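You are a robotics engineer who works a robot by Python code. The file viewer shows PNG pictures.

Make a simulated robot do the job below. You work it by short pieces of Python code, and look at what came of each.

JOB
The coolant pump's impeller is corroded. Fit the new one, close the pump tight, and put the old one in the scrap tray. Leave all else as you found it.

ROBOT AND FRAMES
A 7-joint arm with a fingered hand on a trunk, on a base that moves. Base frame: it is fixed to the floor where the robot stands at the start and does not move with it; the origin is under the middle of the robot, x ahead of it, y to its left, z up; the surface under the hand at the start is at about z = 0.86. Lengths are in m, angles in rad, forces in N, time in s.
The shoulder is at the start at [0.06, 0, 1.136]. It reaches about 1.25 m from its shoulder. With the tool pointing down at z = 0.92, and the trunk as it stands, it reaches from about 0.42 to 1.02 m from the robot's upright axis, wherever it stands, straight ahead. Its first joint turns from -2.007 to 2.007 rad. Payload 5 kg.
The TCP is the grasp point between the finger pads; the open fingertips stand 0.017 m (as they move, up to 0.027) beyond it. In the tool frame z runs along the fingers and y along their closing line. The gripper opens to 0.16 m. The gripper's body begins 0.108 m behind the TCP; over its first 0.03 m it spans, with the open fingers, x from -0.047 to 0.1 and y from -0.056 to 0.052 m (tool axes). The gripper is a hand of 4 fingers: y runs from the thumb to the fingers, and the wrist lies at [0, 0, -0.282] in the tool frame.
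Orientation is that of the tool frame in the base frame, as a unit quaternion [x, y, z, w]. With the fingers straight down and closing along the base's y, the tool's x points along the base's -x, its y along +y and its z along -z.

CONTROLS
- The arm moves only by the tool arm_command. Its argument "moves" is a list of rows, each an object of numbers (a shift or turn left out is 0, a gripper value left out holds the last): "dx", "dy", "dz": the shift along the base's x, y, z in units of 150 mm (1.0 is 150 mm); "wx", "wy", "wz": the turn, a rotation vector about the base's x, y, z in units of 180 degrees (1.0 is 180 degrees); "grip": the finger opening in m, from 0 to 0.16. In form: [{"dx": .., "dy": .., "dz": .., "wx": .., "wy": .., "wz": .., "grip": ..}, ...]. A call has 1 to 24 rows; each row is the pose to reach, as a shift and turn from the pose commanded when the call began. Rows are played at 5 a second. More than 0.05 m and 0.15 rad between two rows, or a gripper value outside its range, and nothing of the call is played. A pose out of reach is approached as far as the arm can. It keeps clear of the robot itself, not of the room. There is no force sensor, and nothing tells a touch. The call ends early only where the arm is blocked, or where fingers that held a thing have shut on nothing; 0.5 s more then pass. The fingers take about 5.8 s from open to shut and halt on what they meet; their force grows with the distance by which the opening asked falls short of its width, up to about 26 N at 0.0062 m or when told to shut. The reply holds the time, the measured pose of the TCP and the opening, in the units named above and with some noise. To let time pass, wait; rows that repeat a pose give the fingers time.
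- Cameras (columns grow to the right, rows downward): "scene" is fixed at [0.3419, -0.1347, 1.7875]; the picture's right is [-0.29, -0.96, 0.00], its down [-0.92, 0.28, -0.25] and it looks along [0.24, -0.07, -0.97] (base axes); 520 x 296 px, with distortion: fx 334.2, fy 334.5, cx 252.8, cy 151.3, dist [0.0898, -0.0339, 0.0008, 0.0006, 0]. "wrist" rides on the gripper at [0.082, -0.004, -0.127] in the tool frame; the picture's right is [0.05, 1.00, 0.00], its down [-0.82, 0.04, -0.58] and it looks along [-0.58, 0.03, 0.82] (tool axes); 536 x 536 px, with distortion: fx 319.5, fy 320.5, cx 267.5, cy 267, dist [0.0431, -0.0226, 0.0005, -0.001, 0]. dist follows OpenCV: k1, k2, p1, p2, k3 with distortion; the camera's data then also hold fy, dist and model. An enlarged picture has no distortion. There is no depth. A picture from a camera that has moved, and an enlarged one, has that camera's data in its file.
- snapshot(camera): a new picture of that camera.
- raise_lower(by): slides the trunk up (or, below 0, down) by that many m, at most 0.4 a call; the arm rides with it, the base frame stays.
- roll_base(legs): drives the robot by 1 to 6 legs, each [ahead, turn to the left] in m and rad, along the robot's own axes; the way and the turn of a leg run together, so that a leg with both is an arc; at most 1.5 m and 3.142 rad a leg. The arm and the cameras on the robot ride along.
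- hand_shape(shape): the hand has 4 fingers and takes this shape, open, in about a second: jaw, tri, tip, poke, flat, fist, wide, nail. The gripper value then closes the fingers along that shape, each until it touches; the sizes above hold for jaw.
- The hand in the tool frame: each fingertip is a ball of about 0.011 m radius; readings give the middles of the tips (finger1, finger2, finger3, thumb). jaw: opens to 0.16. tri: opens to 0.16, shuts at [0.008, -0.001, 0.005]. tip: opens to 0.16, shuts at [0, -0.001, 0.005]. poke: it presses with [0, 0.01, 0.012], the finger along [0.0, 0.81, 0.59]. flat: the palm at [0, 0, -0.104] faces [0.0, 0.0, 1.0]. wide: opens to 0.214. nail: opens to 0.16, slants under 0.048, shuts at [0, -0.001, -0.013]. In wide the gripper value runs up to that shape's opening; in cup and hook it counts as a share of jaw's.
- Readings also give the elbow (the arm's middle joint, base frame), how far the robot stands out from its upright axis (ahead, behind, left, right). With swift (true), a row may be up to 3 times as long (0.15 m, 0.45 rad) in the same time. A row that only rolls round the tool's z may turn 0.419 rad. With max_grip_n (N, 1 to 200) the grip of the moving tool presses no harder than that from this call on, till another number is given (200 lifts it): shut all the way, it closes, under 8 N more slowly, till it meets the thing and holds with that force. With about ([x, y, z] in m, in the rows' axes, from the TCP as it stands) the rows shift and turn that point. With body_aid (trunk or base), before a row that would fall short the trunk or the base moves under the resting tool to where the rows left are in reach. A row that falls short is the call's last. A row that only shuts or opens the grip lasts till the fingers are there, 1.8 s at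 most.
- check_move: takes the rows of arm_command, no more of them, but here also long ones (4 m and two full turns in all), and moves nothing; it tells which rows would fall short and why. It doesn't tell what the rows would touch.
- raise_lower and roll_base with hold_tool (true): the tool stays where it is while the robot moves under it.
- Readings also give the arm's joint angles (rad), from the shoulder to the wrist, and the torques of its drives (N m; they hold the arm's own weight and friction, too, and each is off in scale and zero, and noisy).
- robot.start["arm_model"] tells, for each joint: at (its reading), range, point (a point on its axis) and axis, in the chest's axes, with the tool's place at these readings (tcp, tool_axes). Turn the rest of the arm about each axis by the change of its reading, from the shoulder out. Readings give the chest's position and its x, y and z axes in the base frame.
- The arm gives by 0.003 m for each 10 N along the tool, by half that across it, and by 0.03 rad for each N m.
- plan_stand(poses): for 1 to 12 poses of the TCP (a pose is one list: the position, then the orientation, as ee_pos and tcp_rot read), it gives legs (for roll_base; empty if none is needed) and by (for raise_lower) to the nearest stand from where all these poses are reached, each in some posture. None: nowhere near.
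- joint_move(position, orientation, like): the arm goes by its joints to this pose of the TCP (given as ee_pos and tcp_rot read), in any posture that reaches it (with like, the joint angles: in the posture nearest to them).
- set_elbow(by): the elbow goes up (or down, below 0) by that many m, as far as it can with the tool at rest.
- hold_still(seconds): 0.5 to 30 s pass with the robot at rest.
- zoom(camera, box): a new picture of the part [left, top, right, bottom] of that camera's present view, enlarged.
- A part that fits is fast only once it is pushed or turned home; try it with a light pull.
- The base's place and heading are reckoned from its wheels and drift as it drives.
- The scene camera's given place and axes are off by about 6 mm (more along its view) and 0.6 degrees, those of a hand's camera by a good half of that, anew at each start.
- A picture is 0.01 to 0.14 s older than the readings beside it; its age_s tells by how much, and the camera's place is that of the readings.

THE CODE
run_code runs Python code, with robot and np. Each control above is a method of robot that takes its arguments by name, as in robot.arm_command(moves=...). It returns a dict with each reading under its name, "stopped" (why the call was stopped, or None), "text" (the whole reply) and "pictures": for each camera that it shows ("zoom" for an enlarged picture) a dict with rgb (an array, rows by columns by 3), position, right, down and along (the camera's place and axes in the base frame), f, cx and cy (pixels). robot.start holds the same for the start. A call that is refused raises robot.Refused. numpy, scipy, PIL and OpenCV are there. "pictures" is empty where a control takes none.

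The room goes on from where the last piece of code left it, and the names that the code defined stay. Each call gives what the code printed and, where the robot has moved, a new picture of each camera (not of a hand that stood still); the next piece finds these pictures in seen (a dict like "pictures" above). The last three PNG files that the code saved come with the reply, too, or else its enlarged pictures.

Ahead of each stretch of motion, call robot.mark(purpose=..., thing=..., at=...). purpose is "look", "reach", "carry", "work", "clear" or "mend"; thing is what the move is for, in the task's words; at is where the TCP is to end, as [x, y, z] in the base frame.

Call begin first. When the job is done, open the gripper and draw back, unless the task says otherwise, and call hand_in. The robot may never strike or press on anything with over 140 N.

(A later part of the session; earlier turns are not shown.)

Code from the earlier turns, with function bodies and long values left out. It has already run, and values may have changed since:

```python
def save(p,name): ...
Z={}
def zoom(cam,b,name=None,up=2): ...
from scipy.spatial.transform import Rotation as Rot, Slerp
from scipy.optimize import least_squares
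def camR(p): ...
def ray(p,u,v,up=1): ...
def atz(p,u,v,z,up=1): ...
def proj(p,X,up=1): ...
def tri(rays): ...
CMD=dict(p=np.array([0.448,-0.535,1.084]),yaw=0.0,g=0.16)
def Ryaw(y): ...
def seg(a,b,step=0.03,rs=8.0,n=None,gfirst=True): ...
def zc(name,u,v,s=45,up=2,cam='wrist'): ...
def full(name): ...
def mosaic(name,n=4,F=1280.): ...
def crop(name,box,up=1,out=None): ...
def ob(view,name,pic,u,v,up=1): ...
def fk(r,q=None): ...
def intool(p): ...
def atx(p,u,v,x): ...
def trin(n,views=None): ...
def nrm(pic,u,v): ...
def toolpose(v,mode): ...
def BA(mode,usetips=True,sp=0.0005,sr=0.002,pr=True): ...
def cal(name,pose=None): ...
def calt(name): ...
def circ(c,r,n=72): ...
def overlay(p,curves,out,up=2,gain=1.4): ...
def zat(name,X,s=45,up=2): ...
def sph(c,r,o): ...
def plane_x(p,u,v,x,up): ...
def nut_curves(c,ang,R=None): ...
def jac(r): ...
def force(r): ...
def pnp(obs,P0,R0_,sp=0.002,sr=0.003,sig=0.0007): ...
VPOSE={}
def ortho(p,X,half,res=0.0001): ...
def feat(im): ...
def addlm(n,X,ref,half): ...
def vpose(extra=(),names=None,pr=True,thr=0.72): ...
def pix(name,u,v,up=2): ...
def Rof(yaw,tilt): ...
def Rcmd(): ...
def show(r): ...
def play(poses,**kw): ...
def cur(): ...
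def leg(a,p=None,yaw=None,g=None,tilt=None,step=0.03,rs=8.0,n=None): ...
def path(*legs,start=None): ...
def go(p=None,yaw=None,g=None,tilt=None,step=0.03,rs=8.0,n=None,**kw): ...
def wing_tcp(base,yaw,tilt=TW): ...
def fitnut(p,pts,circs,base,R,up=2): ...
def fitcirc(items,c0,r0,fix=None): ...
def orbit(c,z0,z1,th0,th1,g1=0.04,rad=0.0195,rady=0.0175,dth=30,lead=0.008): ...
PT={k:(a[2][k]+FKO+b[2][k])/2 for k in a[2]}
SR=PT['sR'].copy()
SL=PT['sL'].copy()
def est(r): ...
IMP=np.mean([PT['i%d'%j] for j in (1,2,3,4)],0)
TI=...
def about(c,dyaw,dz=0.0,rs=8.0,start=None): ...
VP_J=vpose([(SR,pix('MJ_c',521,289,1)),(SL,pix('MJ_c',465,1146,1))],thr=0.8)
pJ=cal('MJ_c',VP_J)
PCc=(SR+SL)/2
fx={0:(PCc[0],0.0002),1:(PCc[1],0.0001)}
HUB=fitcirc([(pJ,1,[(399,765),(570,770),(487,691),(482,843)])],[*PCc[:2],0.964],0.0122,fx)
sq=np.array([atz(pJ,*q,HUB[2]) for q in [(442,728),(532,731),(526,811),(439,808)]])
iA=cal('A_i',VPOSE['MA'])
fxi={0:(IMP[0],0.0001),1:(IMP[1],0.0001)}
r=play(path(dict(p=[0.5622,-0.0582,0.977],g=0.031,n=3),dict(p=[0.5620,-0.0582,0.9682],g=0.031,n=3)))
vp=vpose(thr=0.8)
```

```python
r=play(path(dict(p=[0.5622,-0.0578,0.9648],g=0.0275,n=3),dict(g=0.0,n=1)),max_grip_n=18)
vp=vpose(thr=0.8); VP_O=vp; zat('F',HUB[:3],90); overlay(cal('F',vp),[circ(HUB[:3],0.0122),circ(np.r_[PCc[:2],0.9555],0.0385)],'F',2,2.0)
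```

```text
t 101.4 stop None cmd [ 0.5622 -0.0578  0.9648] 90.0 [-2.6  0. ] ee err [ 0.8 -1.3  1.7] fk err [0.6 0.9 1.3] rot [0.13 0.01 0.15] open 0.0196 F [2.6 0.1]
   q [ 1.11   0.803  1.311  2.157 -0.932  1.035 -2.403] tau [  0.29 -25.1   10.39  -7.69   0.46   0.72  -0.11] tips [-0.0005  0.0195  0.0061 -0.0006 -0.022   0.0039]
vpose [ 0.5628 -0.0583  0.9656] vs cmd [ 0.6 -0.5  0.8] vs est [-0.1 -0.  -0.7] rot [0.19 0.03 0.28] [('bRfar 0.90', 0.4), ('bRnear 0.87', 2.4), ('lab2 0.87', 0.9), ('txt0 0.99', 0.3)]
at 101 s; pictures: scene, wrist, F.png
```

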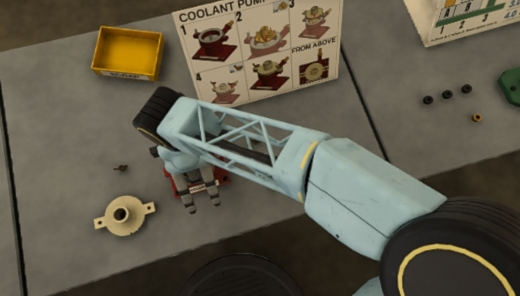

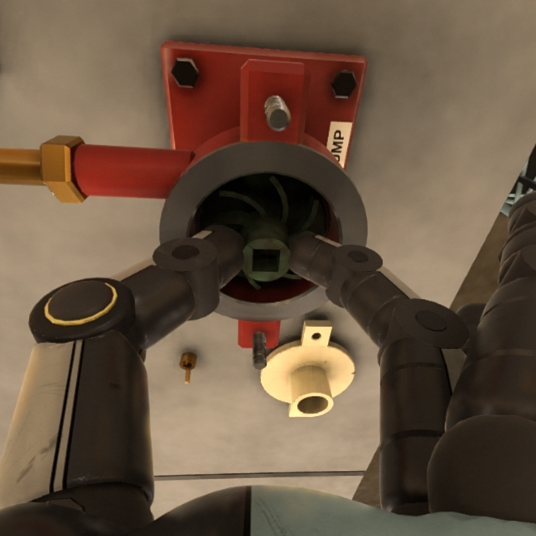

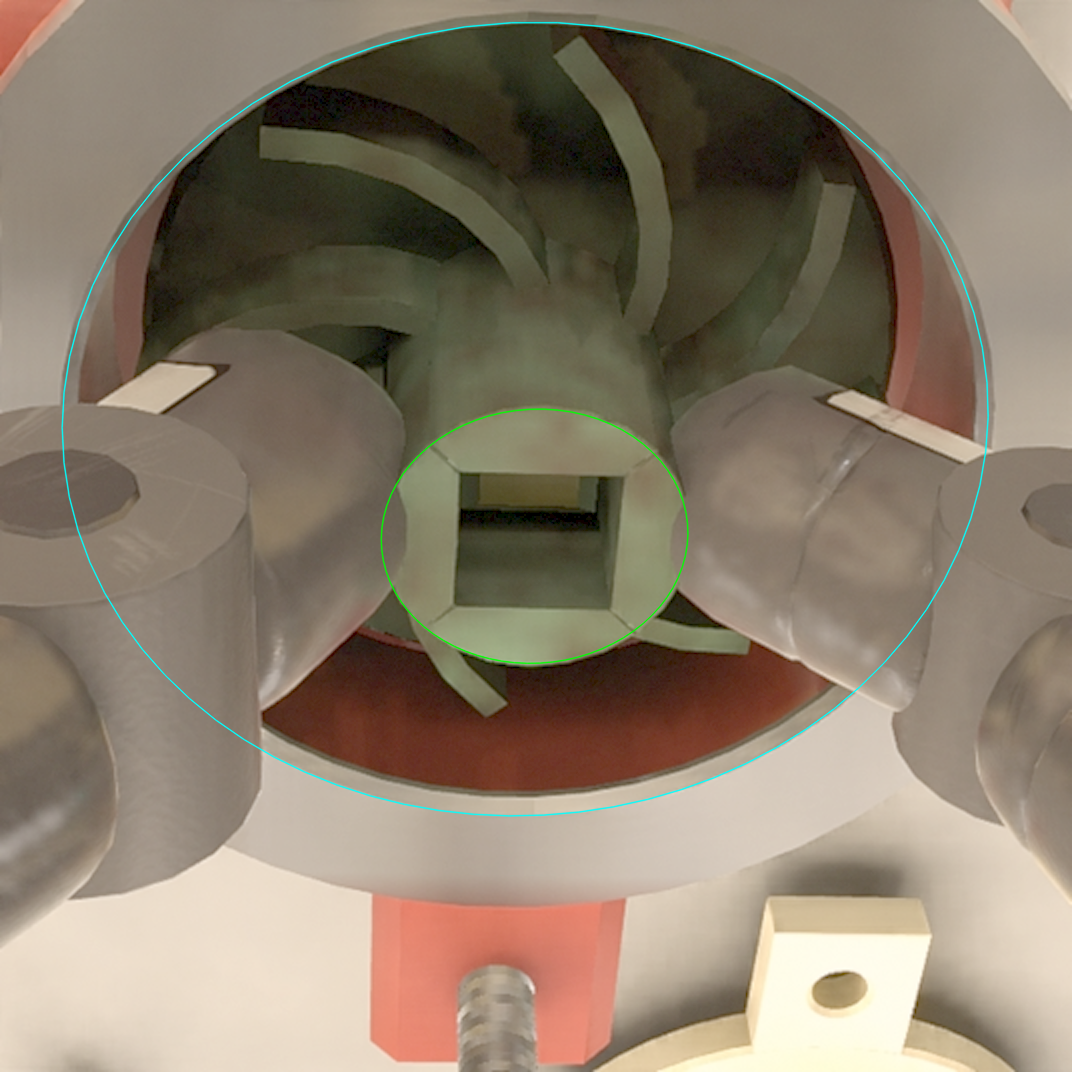

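```python
OCMD=cur()
robot.mark(purpose='work',thing='old impeller: draw it off the shaft',at=[0.563,-0.0575,1.02])
r=go([0.5626,-0.0575,0.9745],n=4)
vp=vpose(thr=0.8); zat('F',HUB[:3]+[0,0,0.008],90); overlay(cal('F',vp),[circ(HUB[:3]+[0,0,vp[0][2]-VP_O[0][2]],0.0122),circ(np.r_[PCc[:2],0.9555],0.0385)],'F',2,2.0)
```

```text
t 102.7 stop None cmd [ 0.5626 -0.0575  0.9745] 90.0 [-2.6  0. ] ee err [ 1.4 -0.3 -1.4] fk err [ 1.1  1.4 -1.9] rot [0.16 0.19 0.11] open 0.0195 F [ 1.2 -0.4]
   q [ 1.119  0.801  1.33   2.149 -0.918  1.054 -2.41 ] tau [ -0.93 -26.16  11.93  -8.95   0.31   0.33  -0.11] tips [ 0.0001  0.0198  0.0057 -0.0006 -0.022   0.0039]
vpose [ 0.5634 -0.0578  0.9732] vs cmd [ 0.8 -0.3 -1.3] vs est [-0.5 -0.7  0.4] rot [0.2  0.22 0.23] [('bRfar 0.91', 0.4), ('bRnear 0.86', 2.5), ('lab2 0.87', 0.7), ('txt0 1.00', 0.5)]
at 103 s; pictures: scene, wrist, F.png
```

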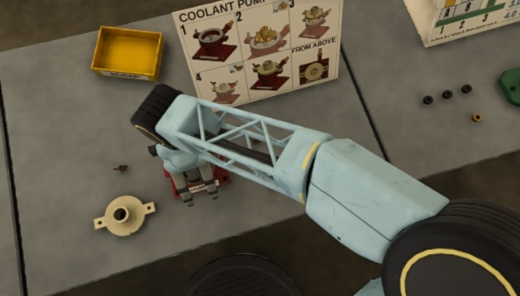

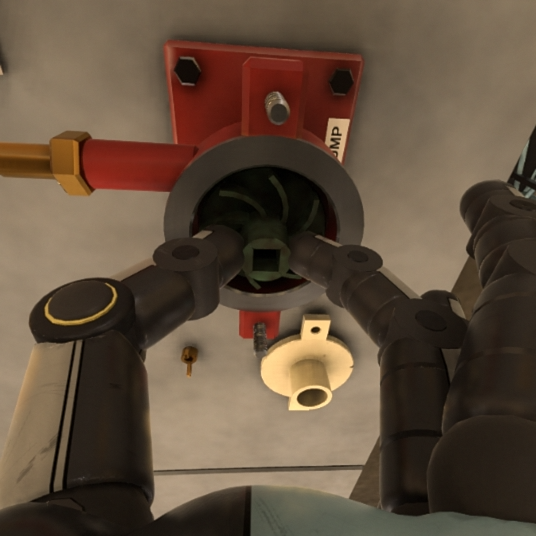

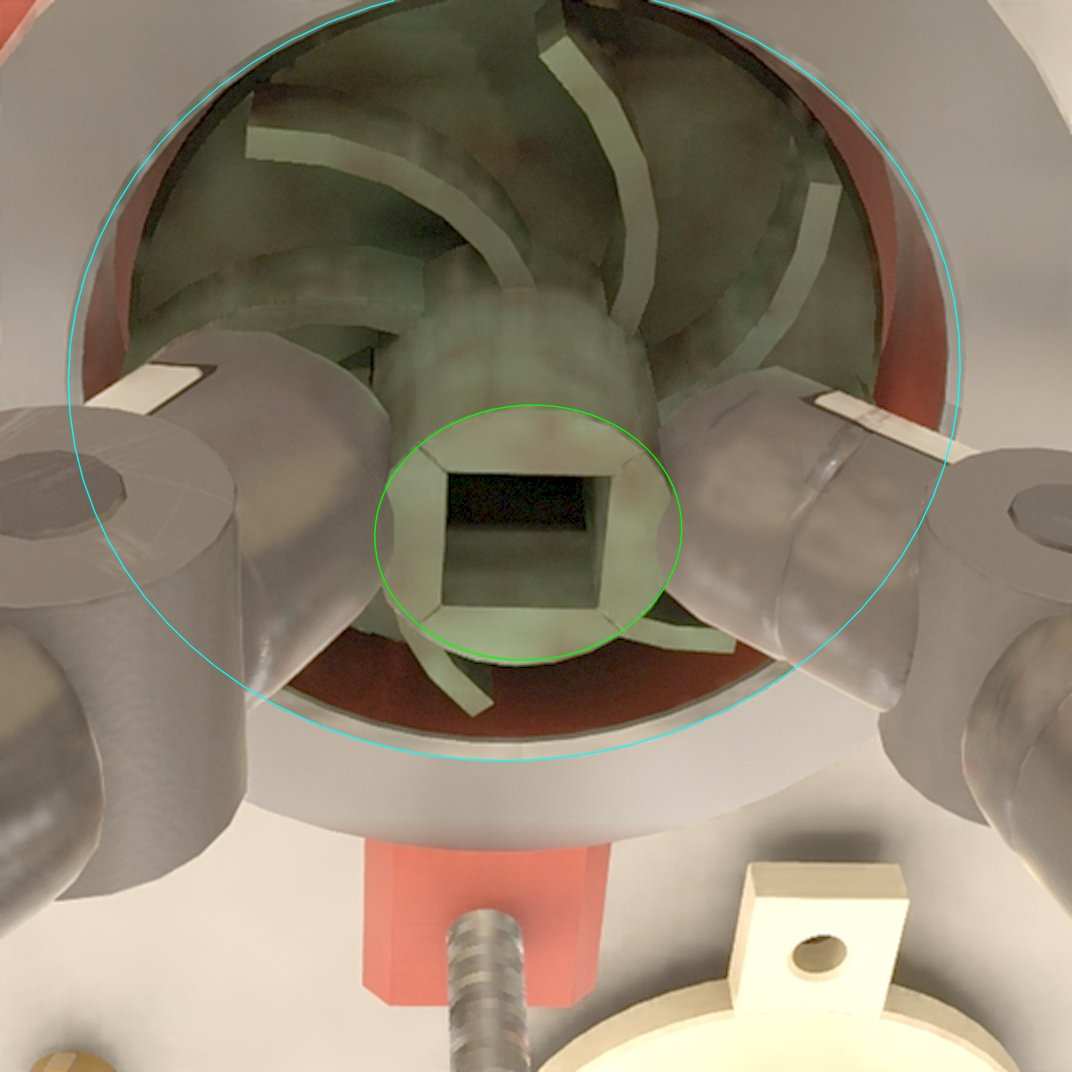

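```python
# refine the scene camera against known points
sobs=[('p1',2,(203,346),SL),('p1',2,(804,173),SR),('p1',2,(797,92),PT['bRfar']),('p1',2,(903,462),PT['bRnear']),('pump',1,(207.5,256),PT['bLnear']),('imp',1,(263,131),IMP),('card',1,(127,281),PT['k0']),('p1',2,(489,234),TI[:3])]
def scam(name,x):
    q=dict(Z[name]); M=Rot.from_rotvec(x[3:]).as_matrix()@camR(q); q.update(position=q['position']+x[:3],right=M[:,0],down=M[:,1],along=M[:,2]); return q
s=least_squares(lambda x:np.concatenate([x[:3]/0.007,x[3:]/0.01]+[(proj(scam(n,x),X,up)[0]-uv)/up/Z[n]['f']/0.0007 for n,up,uv,X in sobs]),np.zeros(6),x_scale=1e-3); XS=s.x; print(XS,np.round(s.fun[6:],1))
pt=scam('tray',XS)
bot=[atz(pt,*q,0.863,2) for q in [(230,502),(760,549),(829,185)]]; print(bot)
for z in (0.905,0.91,0.915,0.92): print(z,[atz(pt,*q,z,2)[:2] for q in [(172,444),(727,499),(801,115),(264,63)]])
o,d=ray(scam('card',XS),50,32); n=np.array([np.cos(np.radians(27.7)),0,-np.sin(np.radians(27.7))]); print('card top',o+d*((PT['k0']-o)@n)/(d@n))
def check(poses):
    rows=[]
    for p,y,g,t in poses:
        d=(np.array(p)-CMD['p'])/0.15; w=(Rof(y,t)*Rcmd().inv()).as_rotvec()/np.pi
        rows.append(dict(dx=d[0],dy=d[1],dz=d[2],wx=w[0],wy=w[1],wz=w[2]))
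    print(robot.check_move(moves=rows)['text'])
check(path(dict(p=[0.563,-0.0575,1.03],n=1),dict(p=[0.70,0.04,1.04],yaw=80,n=2),dict(p=[0.96,0.047,1.0],yaw=67,n=3),dict(p=[0.96,0.047,0.895],n=2)))
```

```text
[-0.0005 -0.0034  0.0011 -0.0113  0.0005  0.0006] [-0.  -0.6  0.2 -0.1  1.2  0.2  1.   0.2 -0.  -1.3  0.3  0.3 -1.6  0.6 -0.8  0.8]
[array([0.929 , 0.1525, 0.863 ]), array([ 0.8624, -0.0102,  0.863 ]), array([ 0.9879, -0.0629,  0.863 ])]
0.905 [array([0.9275, 0.1531]), array([ 0.8586, -0.0099]), array([ 0.9864, -0.0635]), array([1.0554, 0.0999])]
0.91 [array([0.9242, 0.1515]), array([ 0.8557, -0.0106]), array([ 0.9827, -0.0639]), array([1.0513, 0.0986])]
0.915 [array([0.9209, 0.1498]), array([ 0.8527, -0.0114]), array([ 0.9791, -0.0644]), array([1.0473, 0.0972])]
0.92 [array([0.9175, 0.1482]), array([ 0.8498, -0.0121]), array([ 0.9754, -0.0648]), array([1.0432, 0.0959])]
card top [ 0.861  -0.1174  1.1341]
every row is in reach
fingertips at the last pose, as now bent (base frame): [[0.861, 0.056, 0.896], [0.942, 0.055, 0.89], [0.885, 0.112, 0.896], [0.981, 0.038, 0.89]]
at 103 s; pictures: scene, wrist
```

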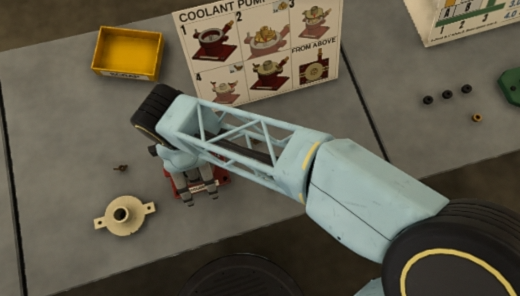

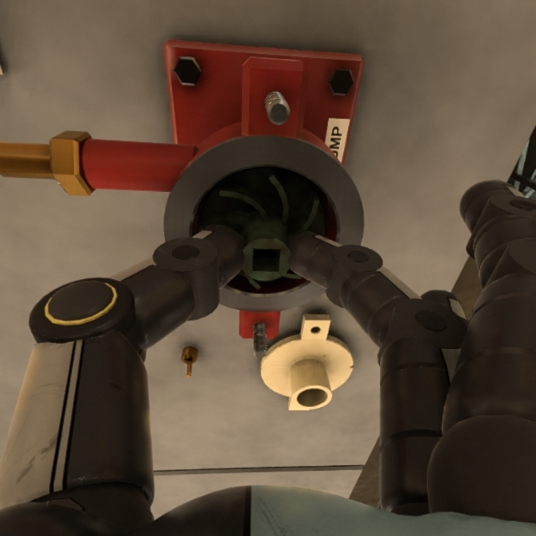

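```python
r=play(path(dict(p=[0.5624,-0.0575,0.995],n=4),dict(p=[0.5624,-0.0575,1.028],n=2)))
robot.mark(purpose='carry',thing='old impeller into the scrap tray',at=[0.966,0.068,0.899])
r=play(path(dict(p=[0.62,-0.005,1.04],yaw=85,n=3),dict(p=[0.76,0.06,1.03],yaw=76,n=4),dict(p=[0.93,0.068,0.99],yaw=68,n=5),dict(p=[0.966,0.068,0.955],yaw=67,n=3)))
print(r['elbow'],r['chest position'])
rim=np.array([np.r_[atz(pt,*q,0.903,2)] for q in [(172,444),(727,499),(801,115),(264,63),(172,444)]])
full('F'); overlay(cal('F'),[np.concatenate([np.linspace(rim[i],rim[i+1],10) for i in range(4)]),circ([0.966,0.068,0.866],0.035)],'F')
```

```text
t 104.3 stop None cmd [ 0.5624 -0.0575  1.028 ] 90.0 [-2.6  0. ] ee err [ 0.3  1.  -1.4] fk err [-0.6  3.1 -2.3] rot [0.18 0.11 0.19] open 0.0195 F [ 1.1 -1. ]
   q [ 1.18   0.747  1.429  2.119 -0.827  1.124 -2.466] tau [ -0.12 -22.38  10.82 -10.43   0.43   0.21  -0.01] tips [ 0.0001  0.0198  0.0057 -0.0006 -0.022   0.0039]
t 107.9 stop None cmd [0.966 0.068 0.955] 67.0 [-2.6  0. ] ee err [2.4 0.  1.2] fk err [ 2.4  1.3 -0.6] rot [0.06 0.07 0.03] open 0.0195 F [ 0.6 -0.1]
   q [ 0.225  1.255  0.981  0.733 -0.888  1.48  -2.375] tau [  1.36 -51.8   10.01 -10.65   0.15   0.3   -0.03] tips [ 0.0001  0.0198  0.0057 -0.0006 -0.022   0.0039]
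[0.5377, -0.072, 1.267] [0.0002, 0.0006, 1.1346]
at 108 s; pictures: scene, wrist, F.png
```

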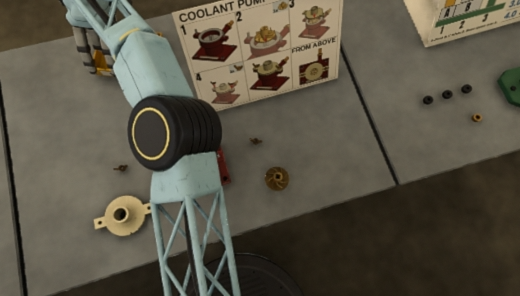

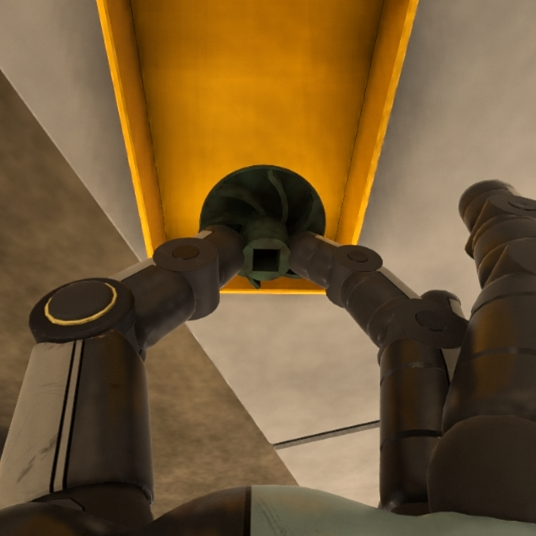

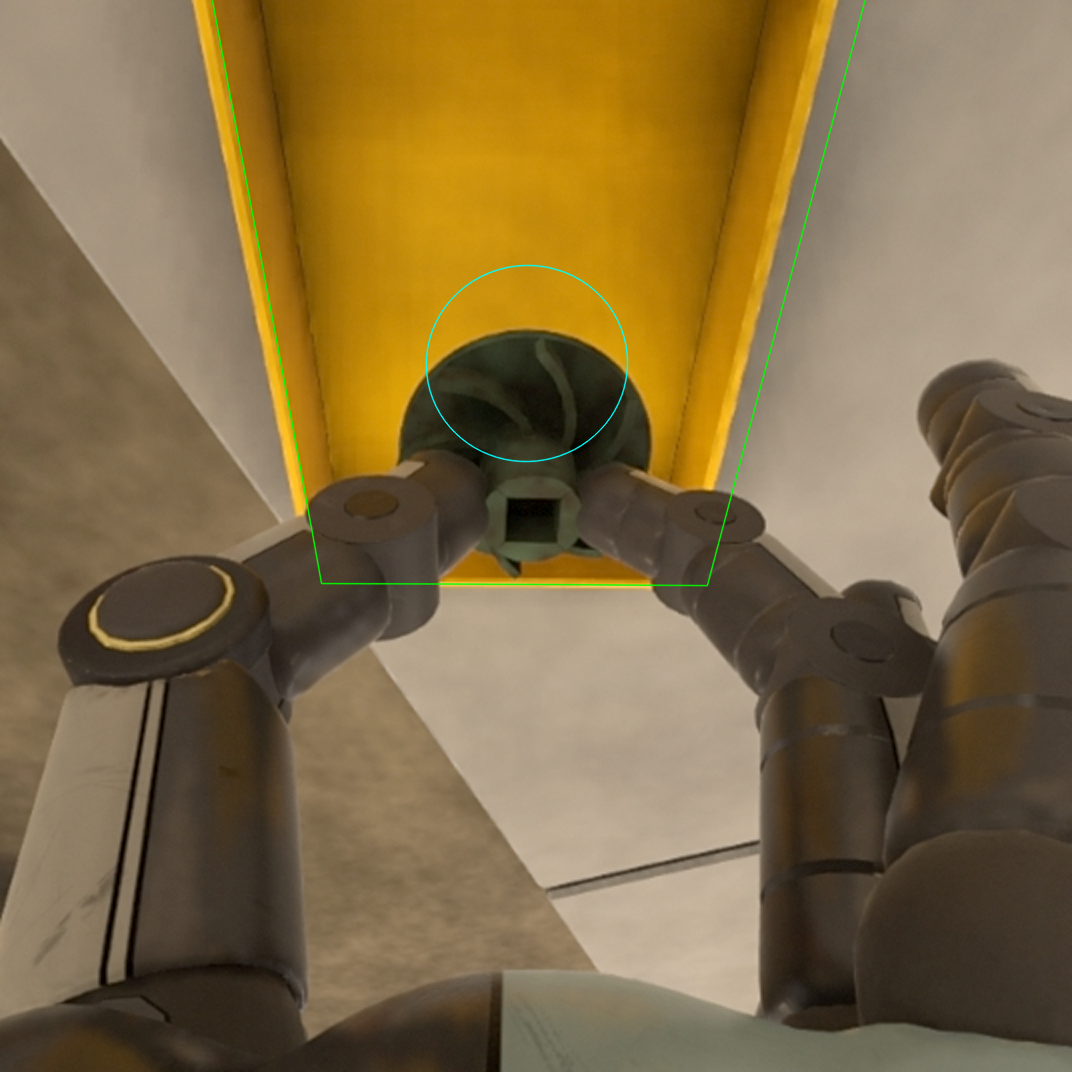

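```python
r=play(path(dict(p=[0.9685,0.066,0.912],n=3),dict(p=[0.9685,0.066,0.8995],n=3)))
```

```text
t 109.6 stop None cmd [0.9685 0.066  0.8995] 67.0 [-2.6  0. ] ee err [-0.4 -1.6  0.2] fk err [1.  1.9 0. ] rot [-0.02  0.07 -0.03] open 0.0195 F [ 0.7 -0.9]
   q [ 0.234  1.311  0.981  0.757 -0.923  1.421 -2.361] tau [  1.05 -51.86  10.78  -9.48   0.34   0.23  -0.11] tips [ 0.0001  0.0198  0.0057 -0.0006 -0.022   0.0039]
at 110 s; pictures: scene, wrist
```

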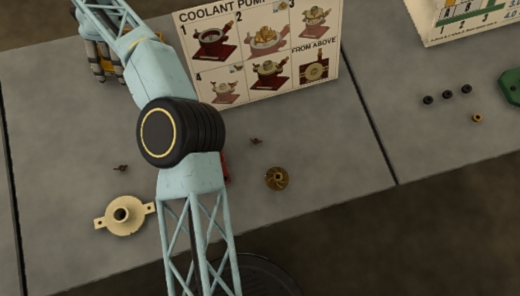

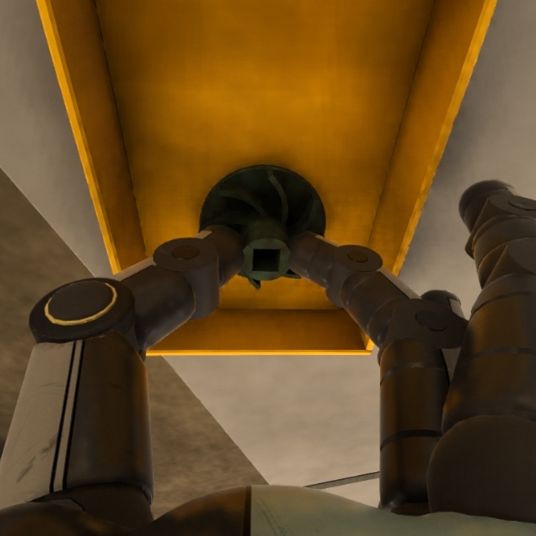

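```python
robot.mark(purpose='clear',thing='old impeller, in the scrap tray',at=[0.9685,0.066,0.96])
r=play(path(dict(p=[0.9685,0.066,0.8985],g=0.038,n=1),dict(g=0.038,n=1),dict(p=[0.9685,0.066,0.96],n=3)))
full('TR'); save(Z['TR'],'TR.png')
robot.mark(purpose='reach',thing='new impeller, by its hub',at=[IMP[0],IMP[1],0.894])
r=play(path(dict(p=[0.92,0.066,0.995],n=2),dict(p=[0.75,0.05,1.03],yaw=66,n=5),dict(p=[0.62,-0.02,1.035],yaw=65,n=4),dict(p=[0.57,-0.085,1.025],yaw=64,n=3)))
VP_S=vpose(thr=0.8); zat('SH',[0.563,-0.0575,0.95],50); overlay(cal('SH',VP_S),[circ([*PCc[:2],0.956],0.001)],'SH',2,1.8)
```

```text
t 111.1 stop None cmd [0.9685 0.066  0.96  ] 67.0 [-2.6  0. ] ee err [ 0.9 -2.2  1.2] fk err [1.3 0.5 0.2] rot [ 0.02 -0.   -0.03] open 0.0364 F [ 1.4 -0.2]
   q [ 0.225  1.253  0.983  0.724 -0.888  1.487 -2.381] tau [ -0.91 -48.07   9.75  -9.91   0.24   0.49  -0.05] tips [ 0.      0.0289  0.0066 -0.0007 -0.0326  0.0046]
t 114.5 stop None cmd [ 0.57  -0.085  1.025] 64.0 [-2.6  0. ] ee err [ 2.6  2.  -0.1] fk err [3.  3.2 1. ] rot [-0.05  0.05  0.18] open 0.0367 F [ 1.2 -0.6]
   q [ 1.185  0.681  1.333  2.087 -0.749  1.058 -2.15 ] tau [ -0.72 -23.64   9.3  -11.2    0.33   0.34   0.01] tips [ 0.      0.0289  0.0066 -0.0007 -0.0326  0.0046]
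vpose [ 0.5719 -0.0837  1.025 ] vs cmd [1.9 1.3 0. ] vs est [-0.9 -1.2 -0.3] rot [-0.02  0.09  0.26] [('bRfar 0.89', 0.5), ('bRnear 0.90', 2.1), ('lab2 0.91', 0.9), ('txt0 0.99', 0.8), ('k1 0.89', 0.2)]
at 115 s; pictures: scene, wrist, TR.png, SH.png
```

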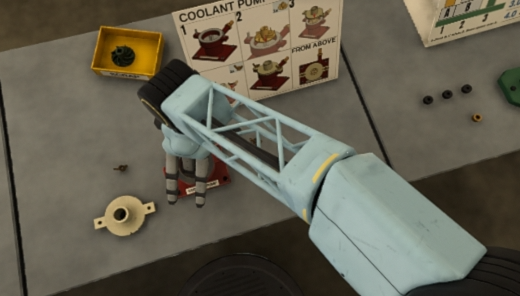

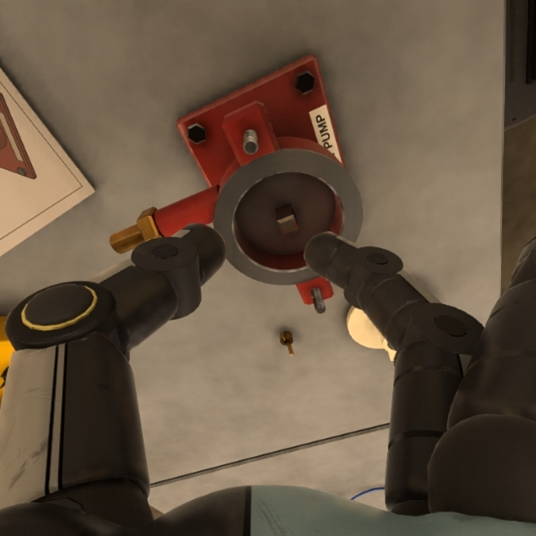

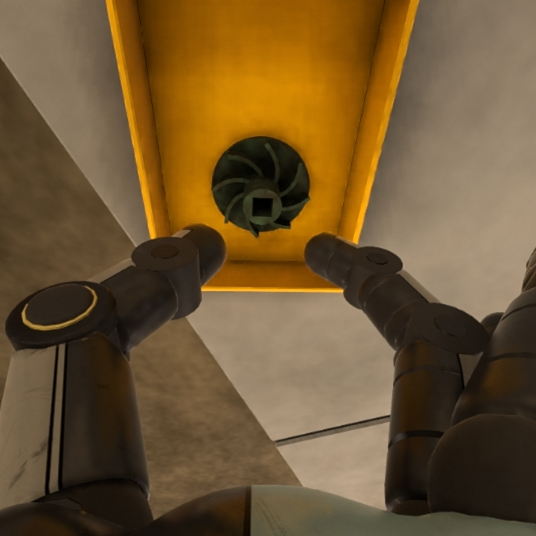

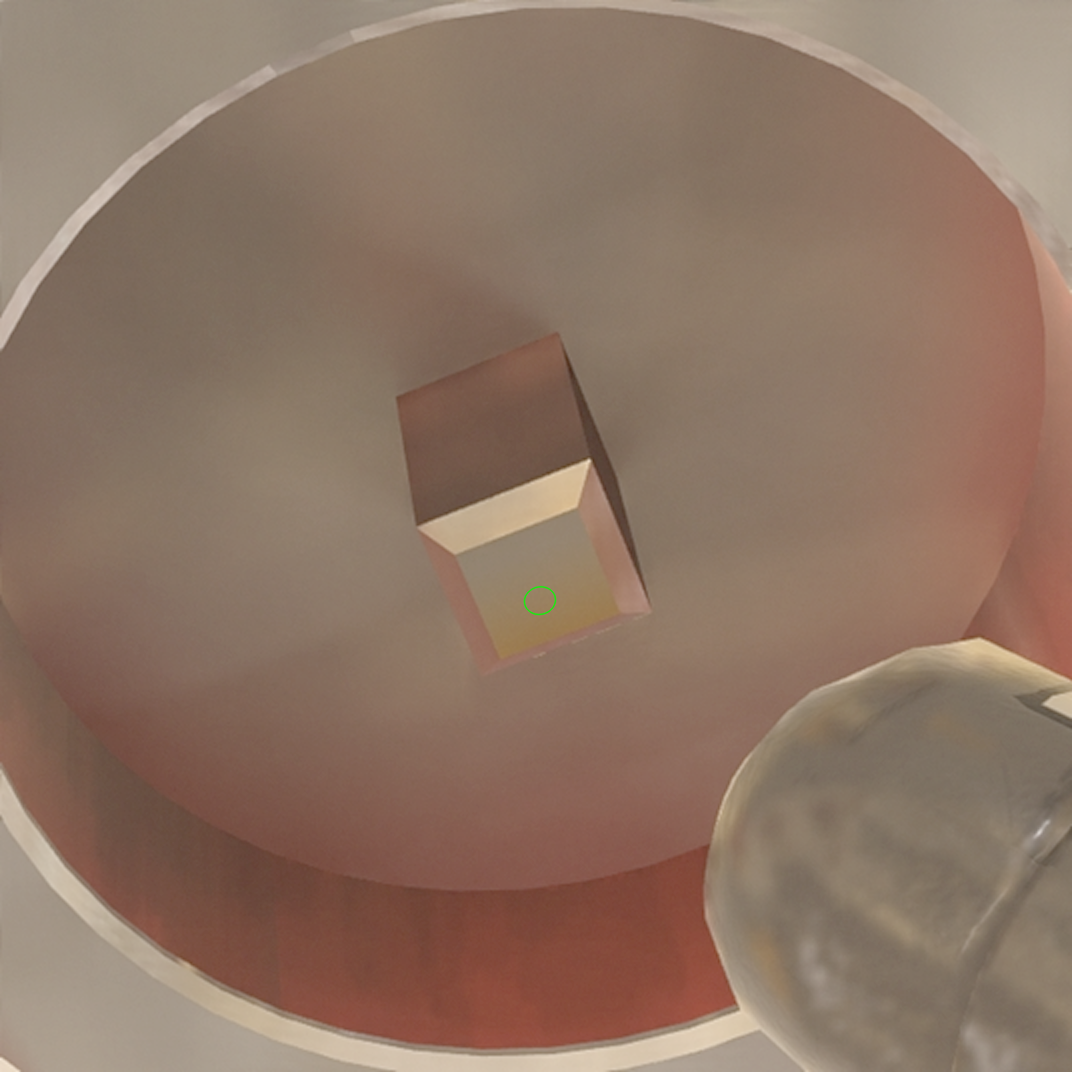

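```python
pS=cal('SH',VP_S)
def sqfit(p,uvs,z,up=2):
    s=np.array([atz(p,*q,z,up) for q in uvs]); a=[(np.degrees(np.arctan2(*(s[(i+1)%4]-s[i])[[1,0]]))+45)%90-45 for i in range(4)]
    print('square z',z,'centre',s.mean(0),'deg',np.mean(a).round(2),np.round(a,1),'side',np.mean([np.linalg.norm(s[(i+1)%4]-s[i]) for i in range(4)]).round(4)); return s.mean(0),np.mean(a)
for z in (0.953,0.954): sqfit(pS,[(456,554),(578,508),(619,614),(500,658)],z)
sqfit(pS,[(417,526),(591,458),(651,612),(482,675)],0.952)
print([atz(pS,478,366,z,2) for z in (0.932,0.934)])
TI_=np.array([-2.6,0]); yi=62.7
r=play(path(dict(p=[0.525,-0.18,1.015],yaw=63,n=4),dict(p=[0.485,-0.248,0.97],yaw=yi,n=3),dict(p=[IMP[0],IMP[1],0.925],n=3)))
zat('I1',IMP,60); overlay(cal('I1'),[circ(IMP,0.0122),circ(IMP-[0,0,0.03],0.0346)],'I1',2,1.4)
```

```text
square z 0.953 centre [ 0.5629 -0.057   0.953 ] deg -1.03 [-0.9 -1.3 -1.  -0.9] side 0.0083
square z 0.954 centre [ 0.5628 -0.0575  0.954 ] deg -1.03 [-0.9 -1.3 -1.  -0.9] side 0.0083
square z 0.952 centre [ 0.5628 -0.0576  0.952 ] deg -0.64 [-0.3 -0.9 -0.8 -0.6] side 0.012
[array([ 0.5628, -0.0633,  0.932 ]), array([ 0.5626, -0.0642,  0.934 ])]
t 117.0 stop None cmd [ 0.4764 -0.2611  0.925 ] 62.7 [-2.6  0. ] ee err [ 3.6 -0.5 -0.9] fk err [ 4.   1.3 -0.9] rot [ 0.22 -0.16  0.1 ] open 0.0367 F [ 0.4 -0.7]
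   q [ 1.499  0.792  1.197  2.203 -0.967  0.923 -2.346] tau [  1.35 -25.93   9.72  -7.52   0.24   0.2   -0.03] tips [ 0.      0.0289  0.0066 -0.0007 -0.0326  0.0046]
at 117 s; pictures: scene, wrist, I1.png
```

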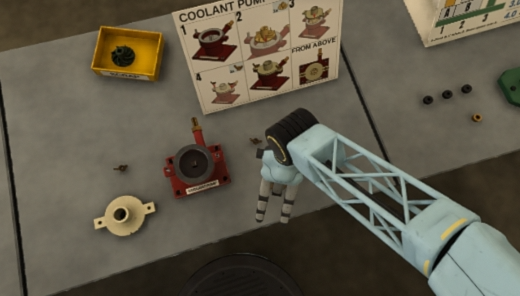

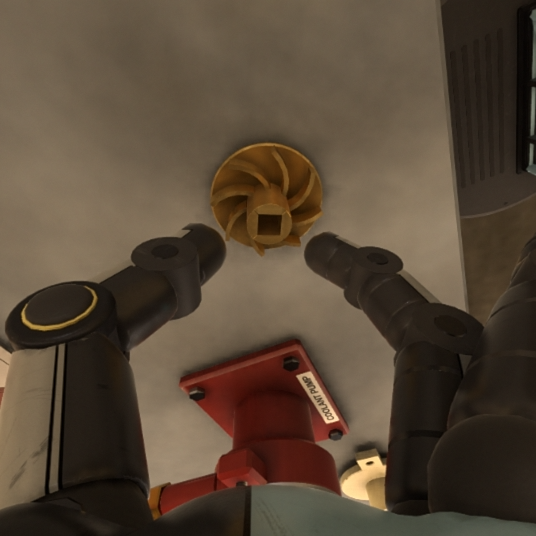

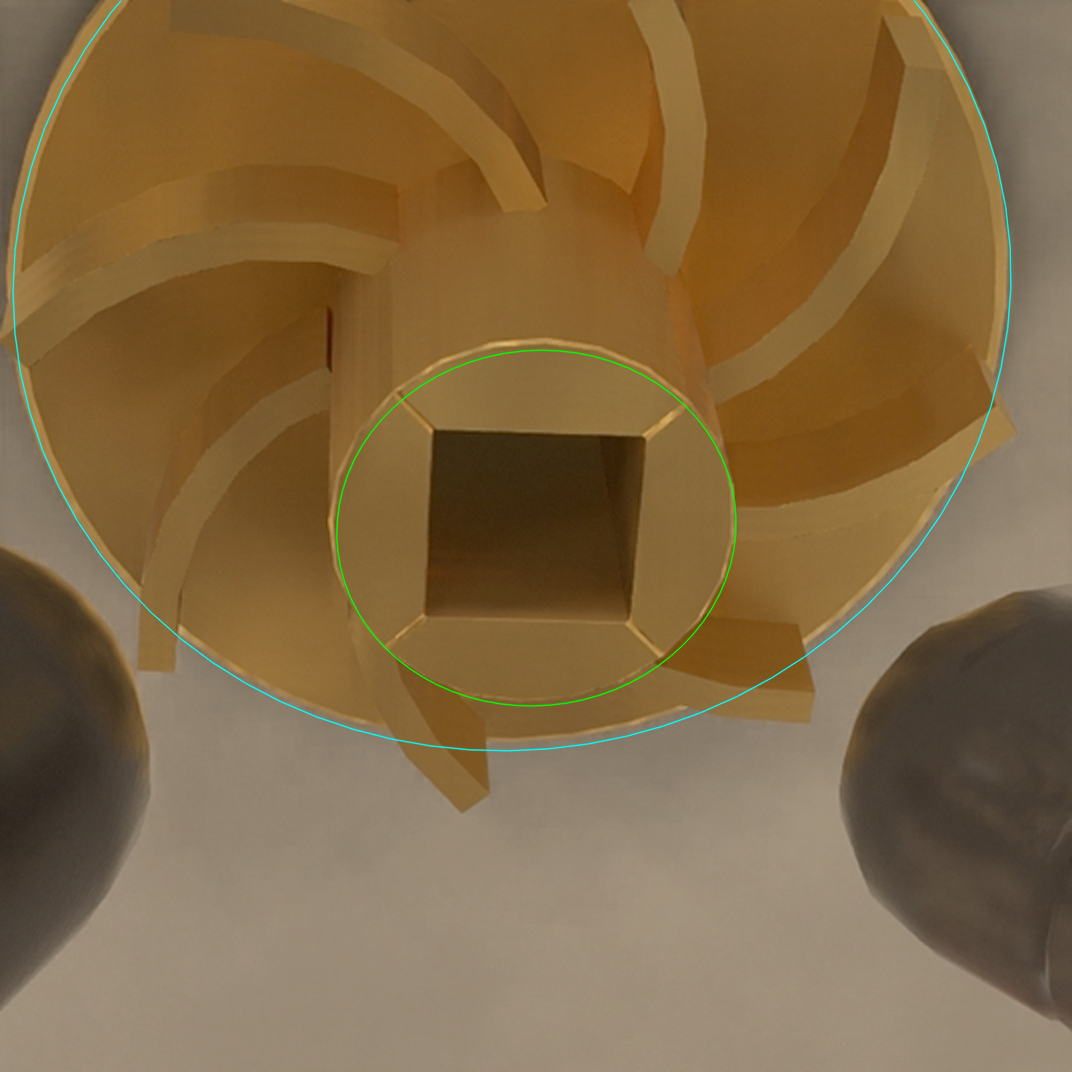

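```python
c_,a_=sqfit(cal('I1'),[(433,430),(647,437),(629,622),(425,616)],IMP[2])
r=go([IMP[0]-0.0012,IMP[1]-0.0005,0.8948],g=0.034,step=0.01)
zat('I2',IMP,60); overlay(cal('I2'),[circ(IMP,0.0122)],'I2',2,1.4)
```

```text
square z 0.8945389438768665 centre [ 0.4764 -0.2616  0.8945] deg -27.52 [-27.5 -27.7 -27.5 -27.4] side 0.0127
t 118.4 stop None cmd [ 0.4752 -0.2616  0.8948] 62.7 [-2.6  0. ] ee err [ 0.9 -1.1  0.2] fk err [1.8 1.  0.2] rot [ 0.17 -0.15  0.1 ] open 0.0325 F [ 0.7 -0.7]
   q [ 1.464  0.817  1.134  2.218 -1.025  0.878 -2.309] tau [  1.21 -26.79  11.19  -5.34   0.25   0.25  -0.07] tips [-0.0005  0.0267  0.0059  0.0006 -0.0287  0.004 ]
at 118 s; pictures: scene, wrist, I2.png
```

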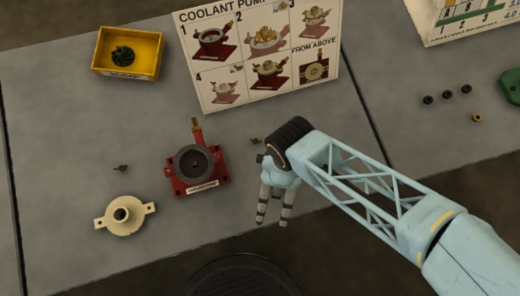

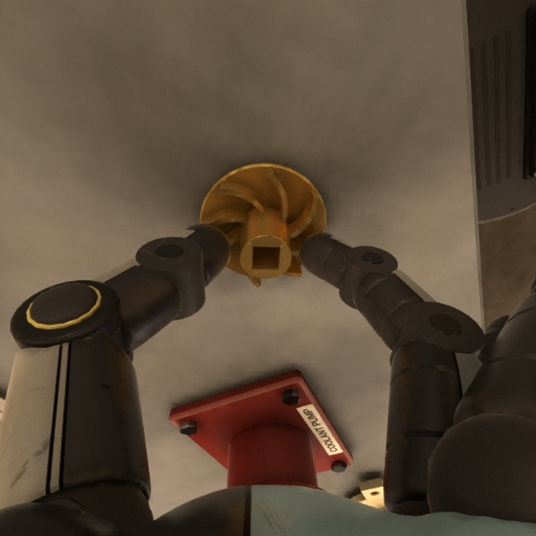

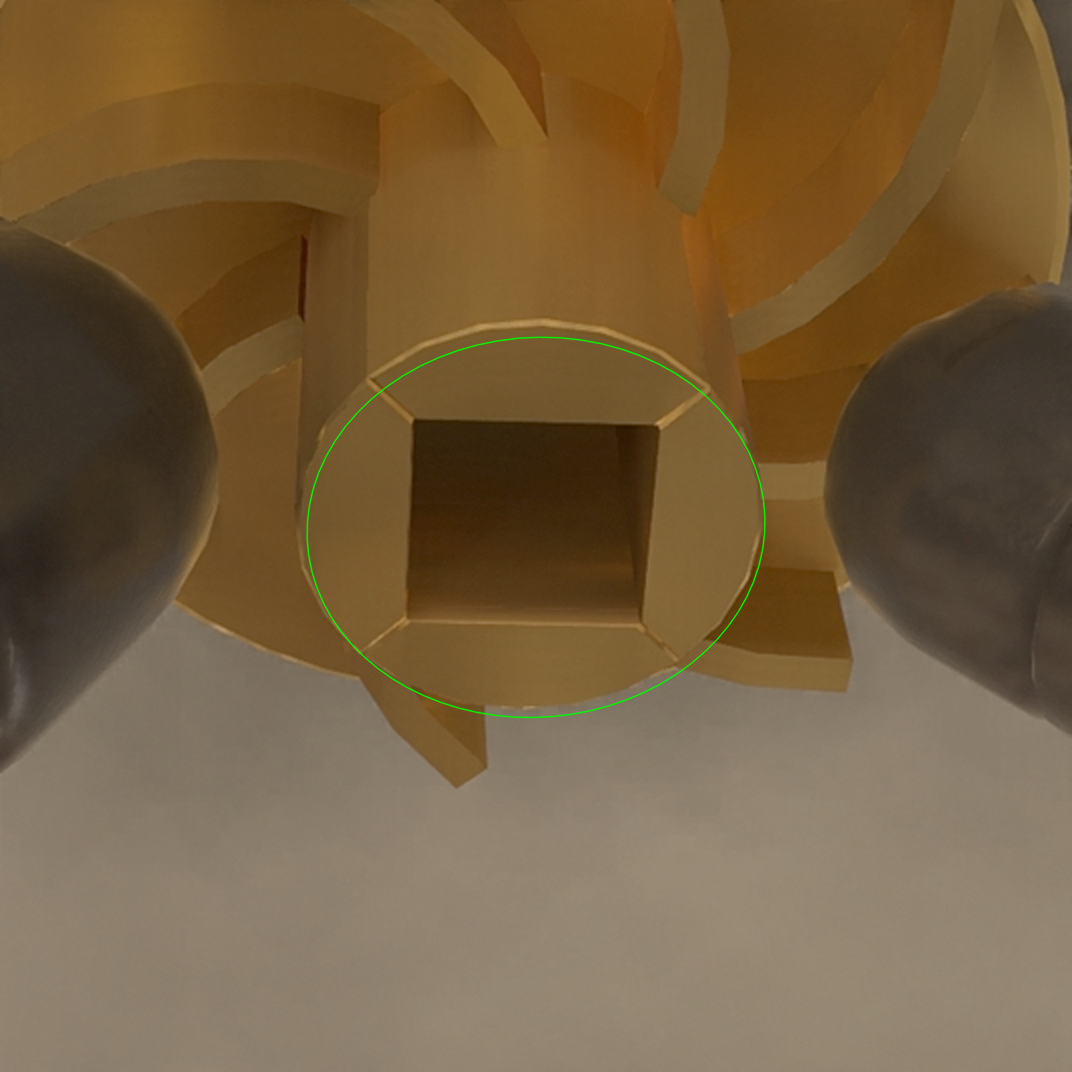

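```python
r=go(g=0.0,n=1,max_grip_n=18)
zc('I3',266,240,75)
robot.mark(purpose='carry',thing='new impeller onto the pump shaft',at=[0.563,-0.0575,0.9655])
r=play(path(dict(p=CMD['p']+[0,0,0.02],n=2),dict(p=[0.485,-0.245,0.98],yaw=68,n=3),dict(p=[0.51,-0.185,1.028],yaw=76,n=3),dict(p=[0.553,-0.08,1.032],yaw=87,n=4),dict(p=[0.5624,-0.0578,1.02],yaw=89.8,n=3),dict(p=[0.5624,-0.0578,0.994],n=4)))
vp=vpose(thr=0.8); zc('I4',266,240,75); zat('sR_',SR,45)
```

```text
t 119.9 stop None cmd [ 0.4752 -0.2616  0.8948] 62.7 [-2.6  0. ] ee err [-0.6 -1.6 -0.5] fk err [ 1.4  1.1 -0.7] rot [ 0.18 -0.09  0.1 ] open 0.019 F [ 1.5 -1.5]
   q [ 1.464  0.819  1.133  2.218 -1.026  0.878 -2.309] tau [ -0.31 -26.18  10.6   -7.     0.46   0.41  -0.24] tips [ 0.0008  0.0202  0.0058  0.0001 -0.0208  0.0042]
t 124.1 stop None cmd [ 0.5624 -0.0578  0.994 ] 89.8 [-2.6  0. ] ee err [ 1.  -0.5 -0.4] fk err [1.4 1.6 0.2] rot [0.03 0.02 0.03] open 0.019 F [ 1.3 -0.3]
   q [ 1.138  0.759  1.351  2.14  -0.867  1.061 -2.442] tau [  0.95 -24.9   11.74  -9.49   0.32   0.37  -0.03] tips [ 0.0008  0.0202  0.0058  0.0001 -0.0208  0.0042]
vpose [ 0.5633 -0.0584  0.9937] vs cmd [ 0.9 -0.6 -0.3] vs est [-0.3 -0.9 -0.2] rot [0.06 0.04 0.11] [('bRfar 0.92', 0.4), ('bRnear 0.89', 2.0), ('lab2 0.86', 0.7), ('txt0 0.99', 0.6)]
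at 124 s; pictures: scene, wrist, I3.png, I4.png, sR_.png
```

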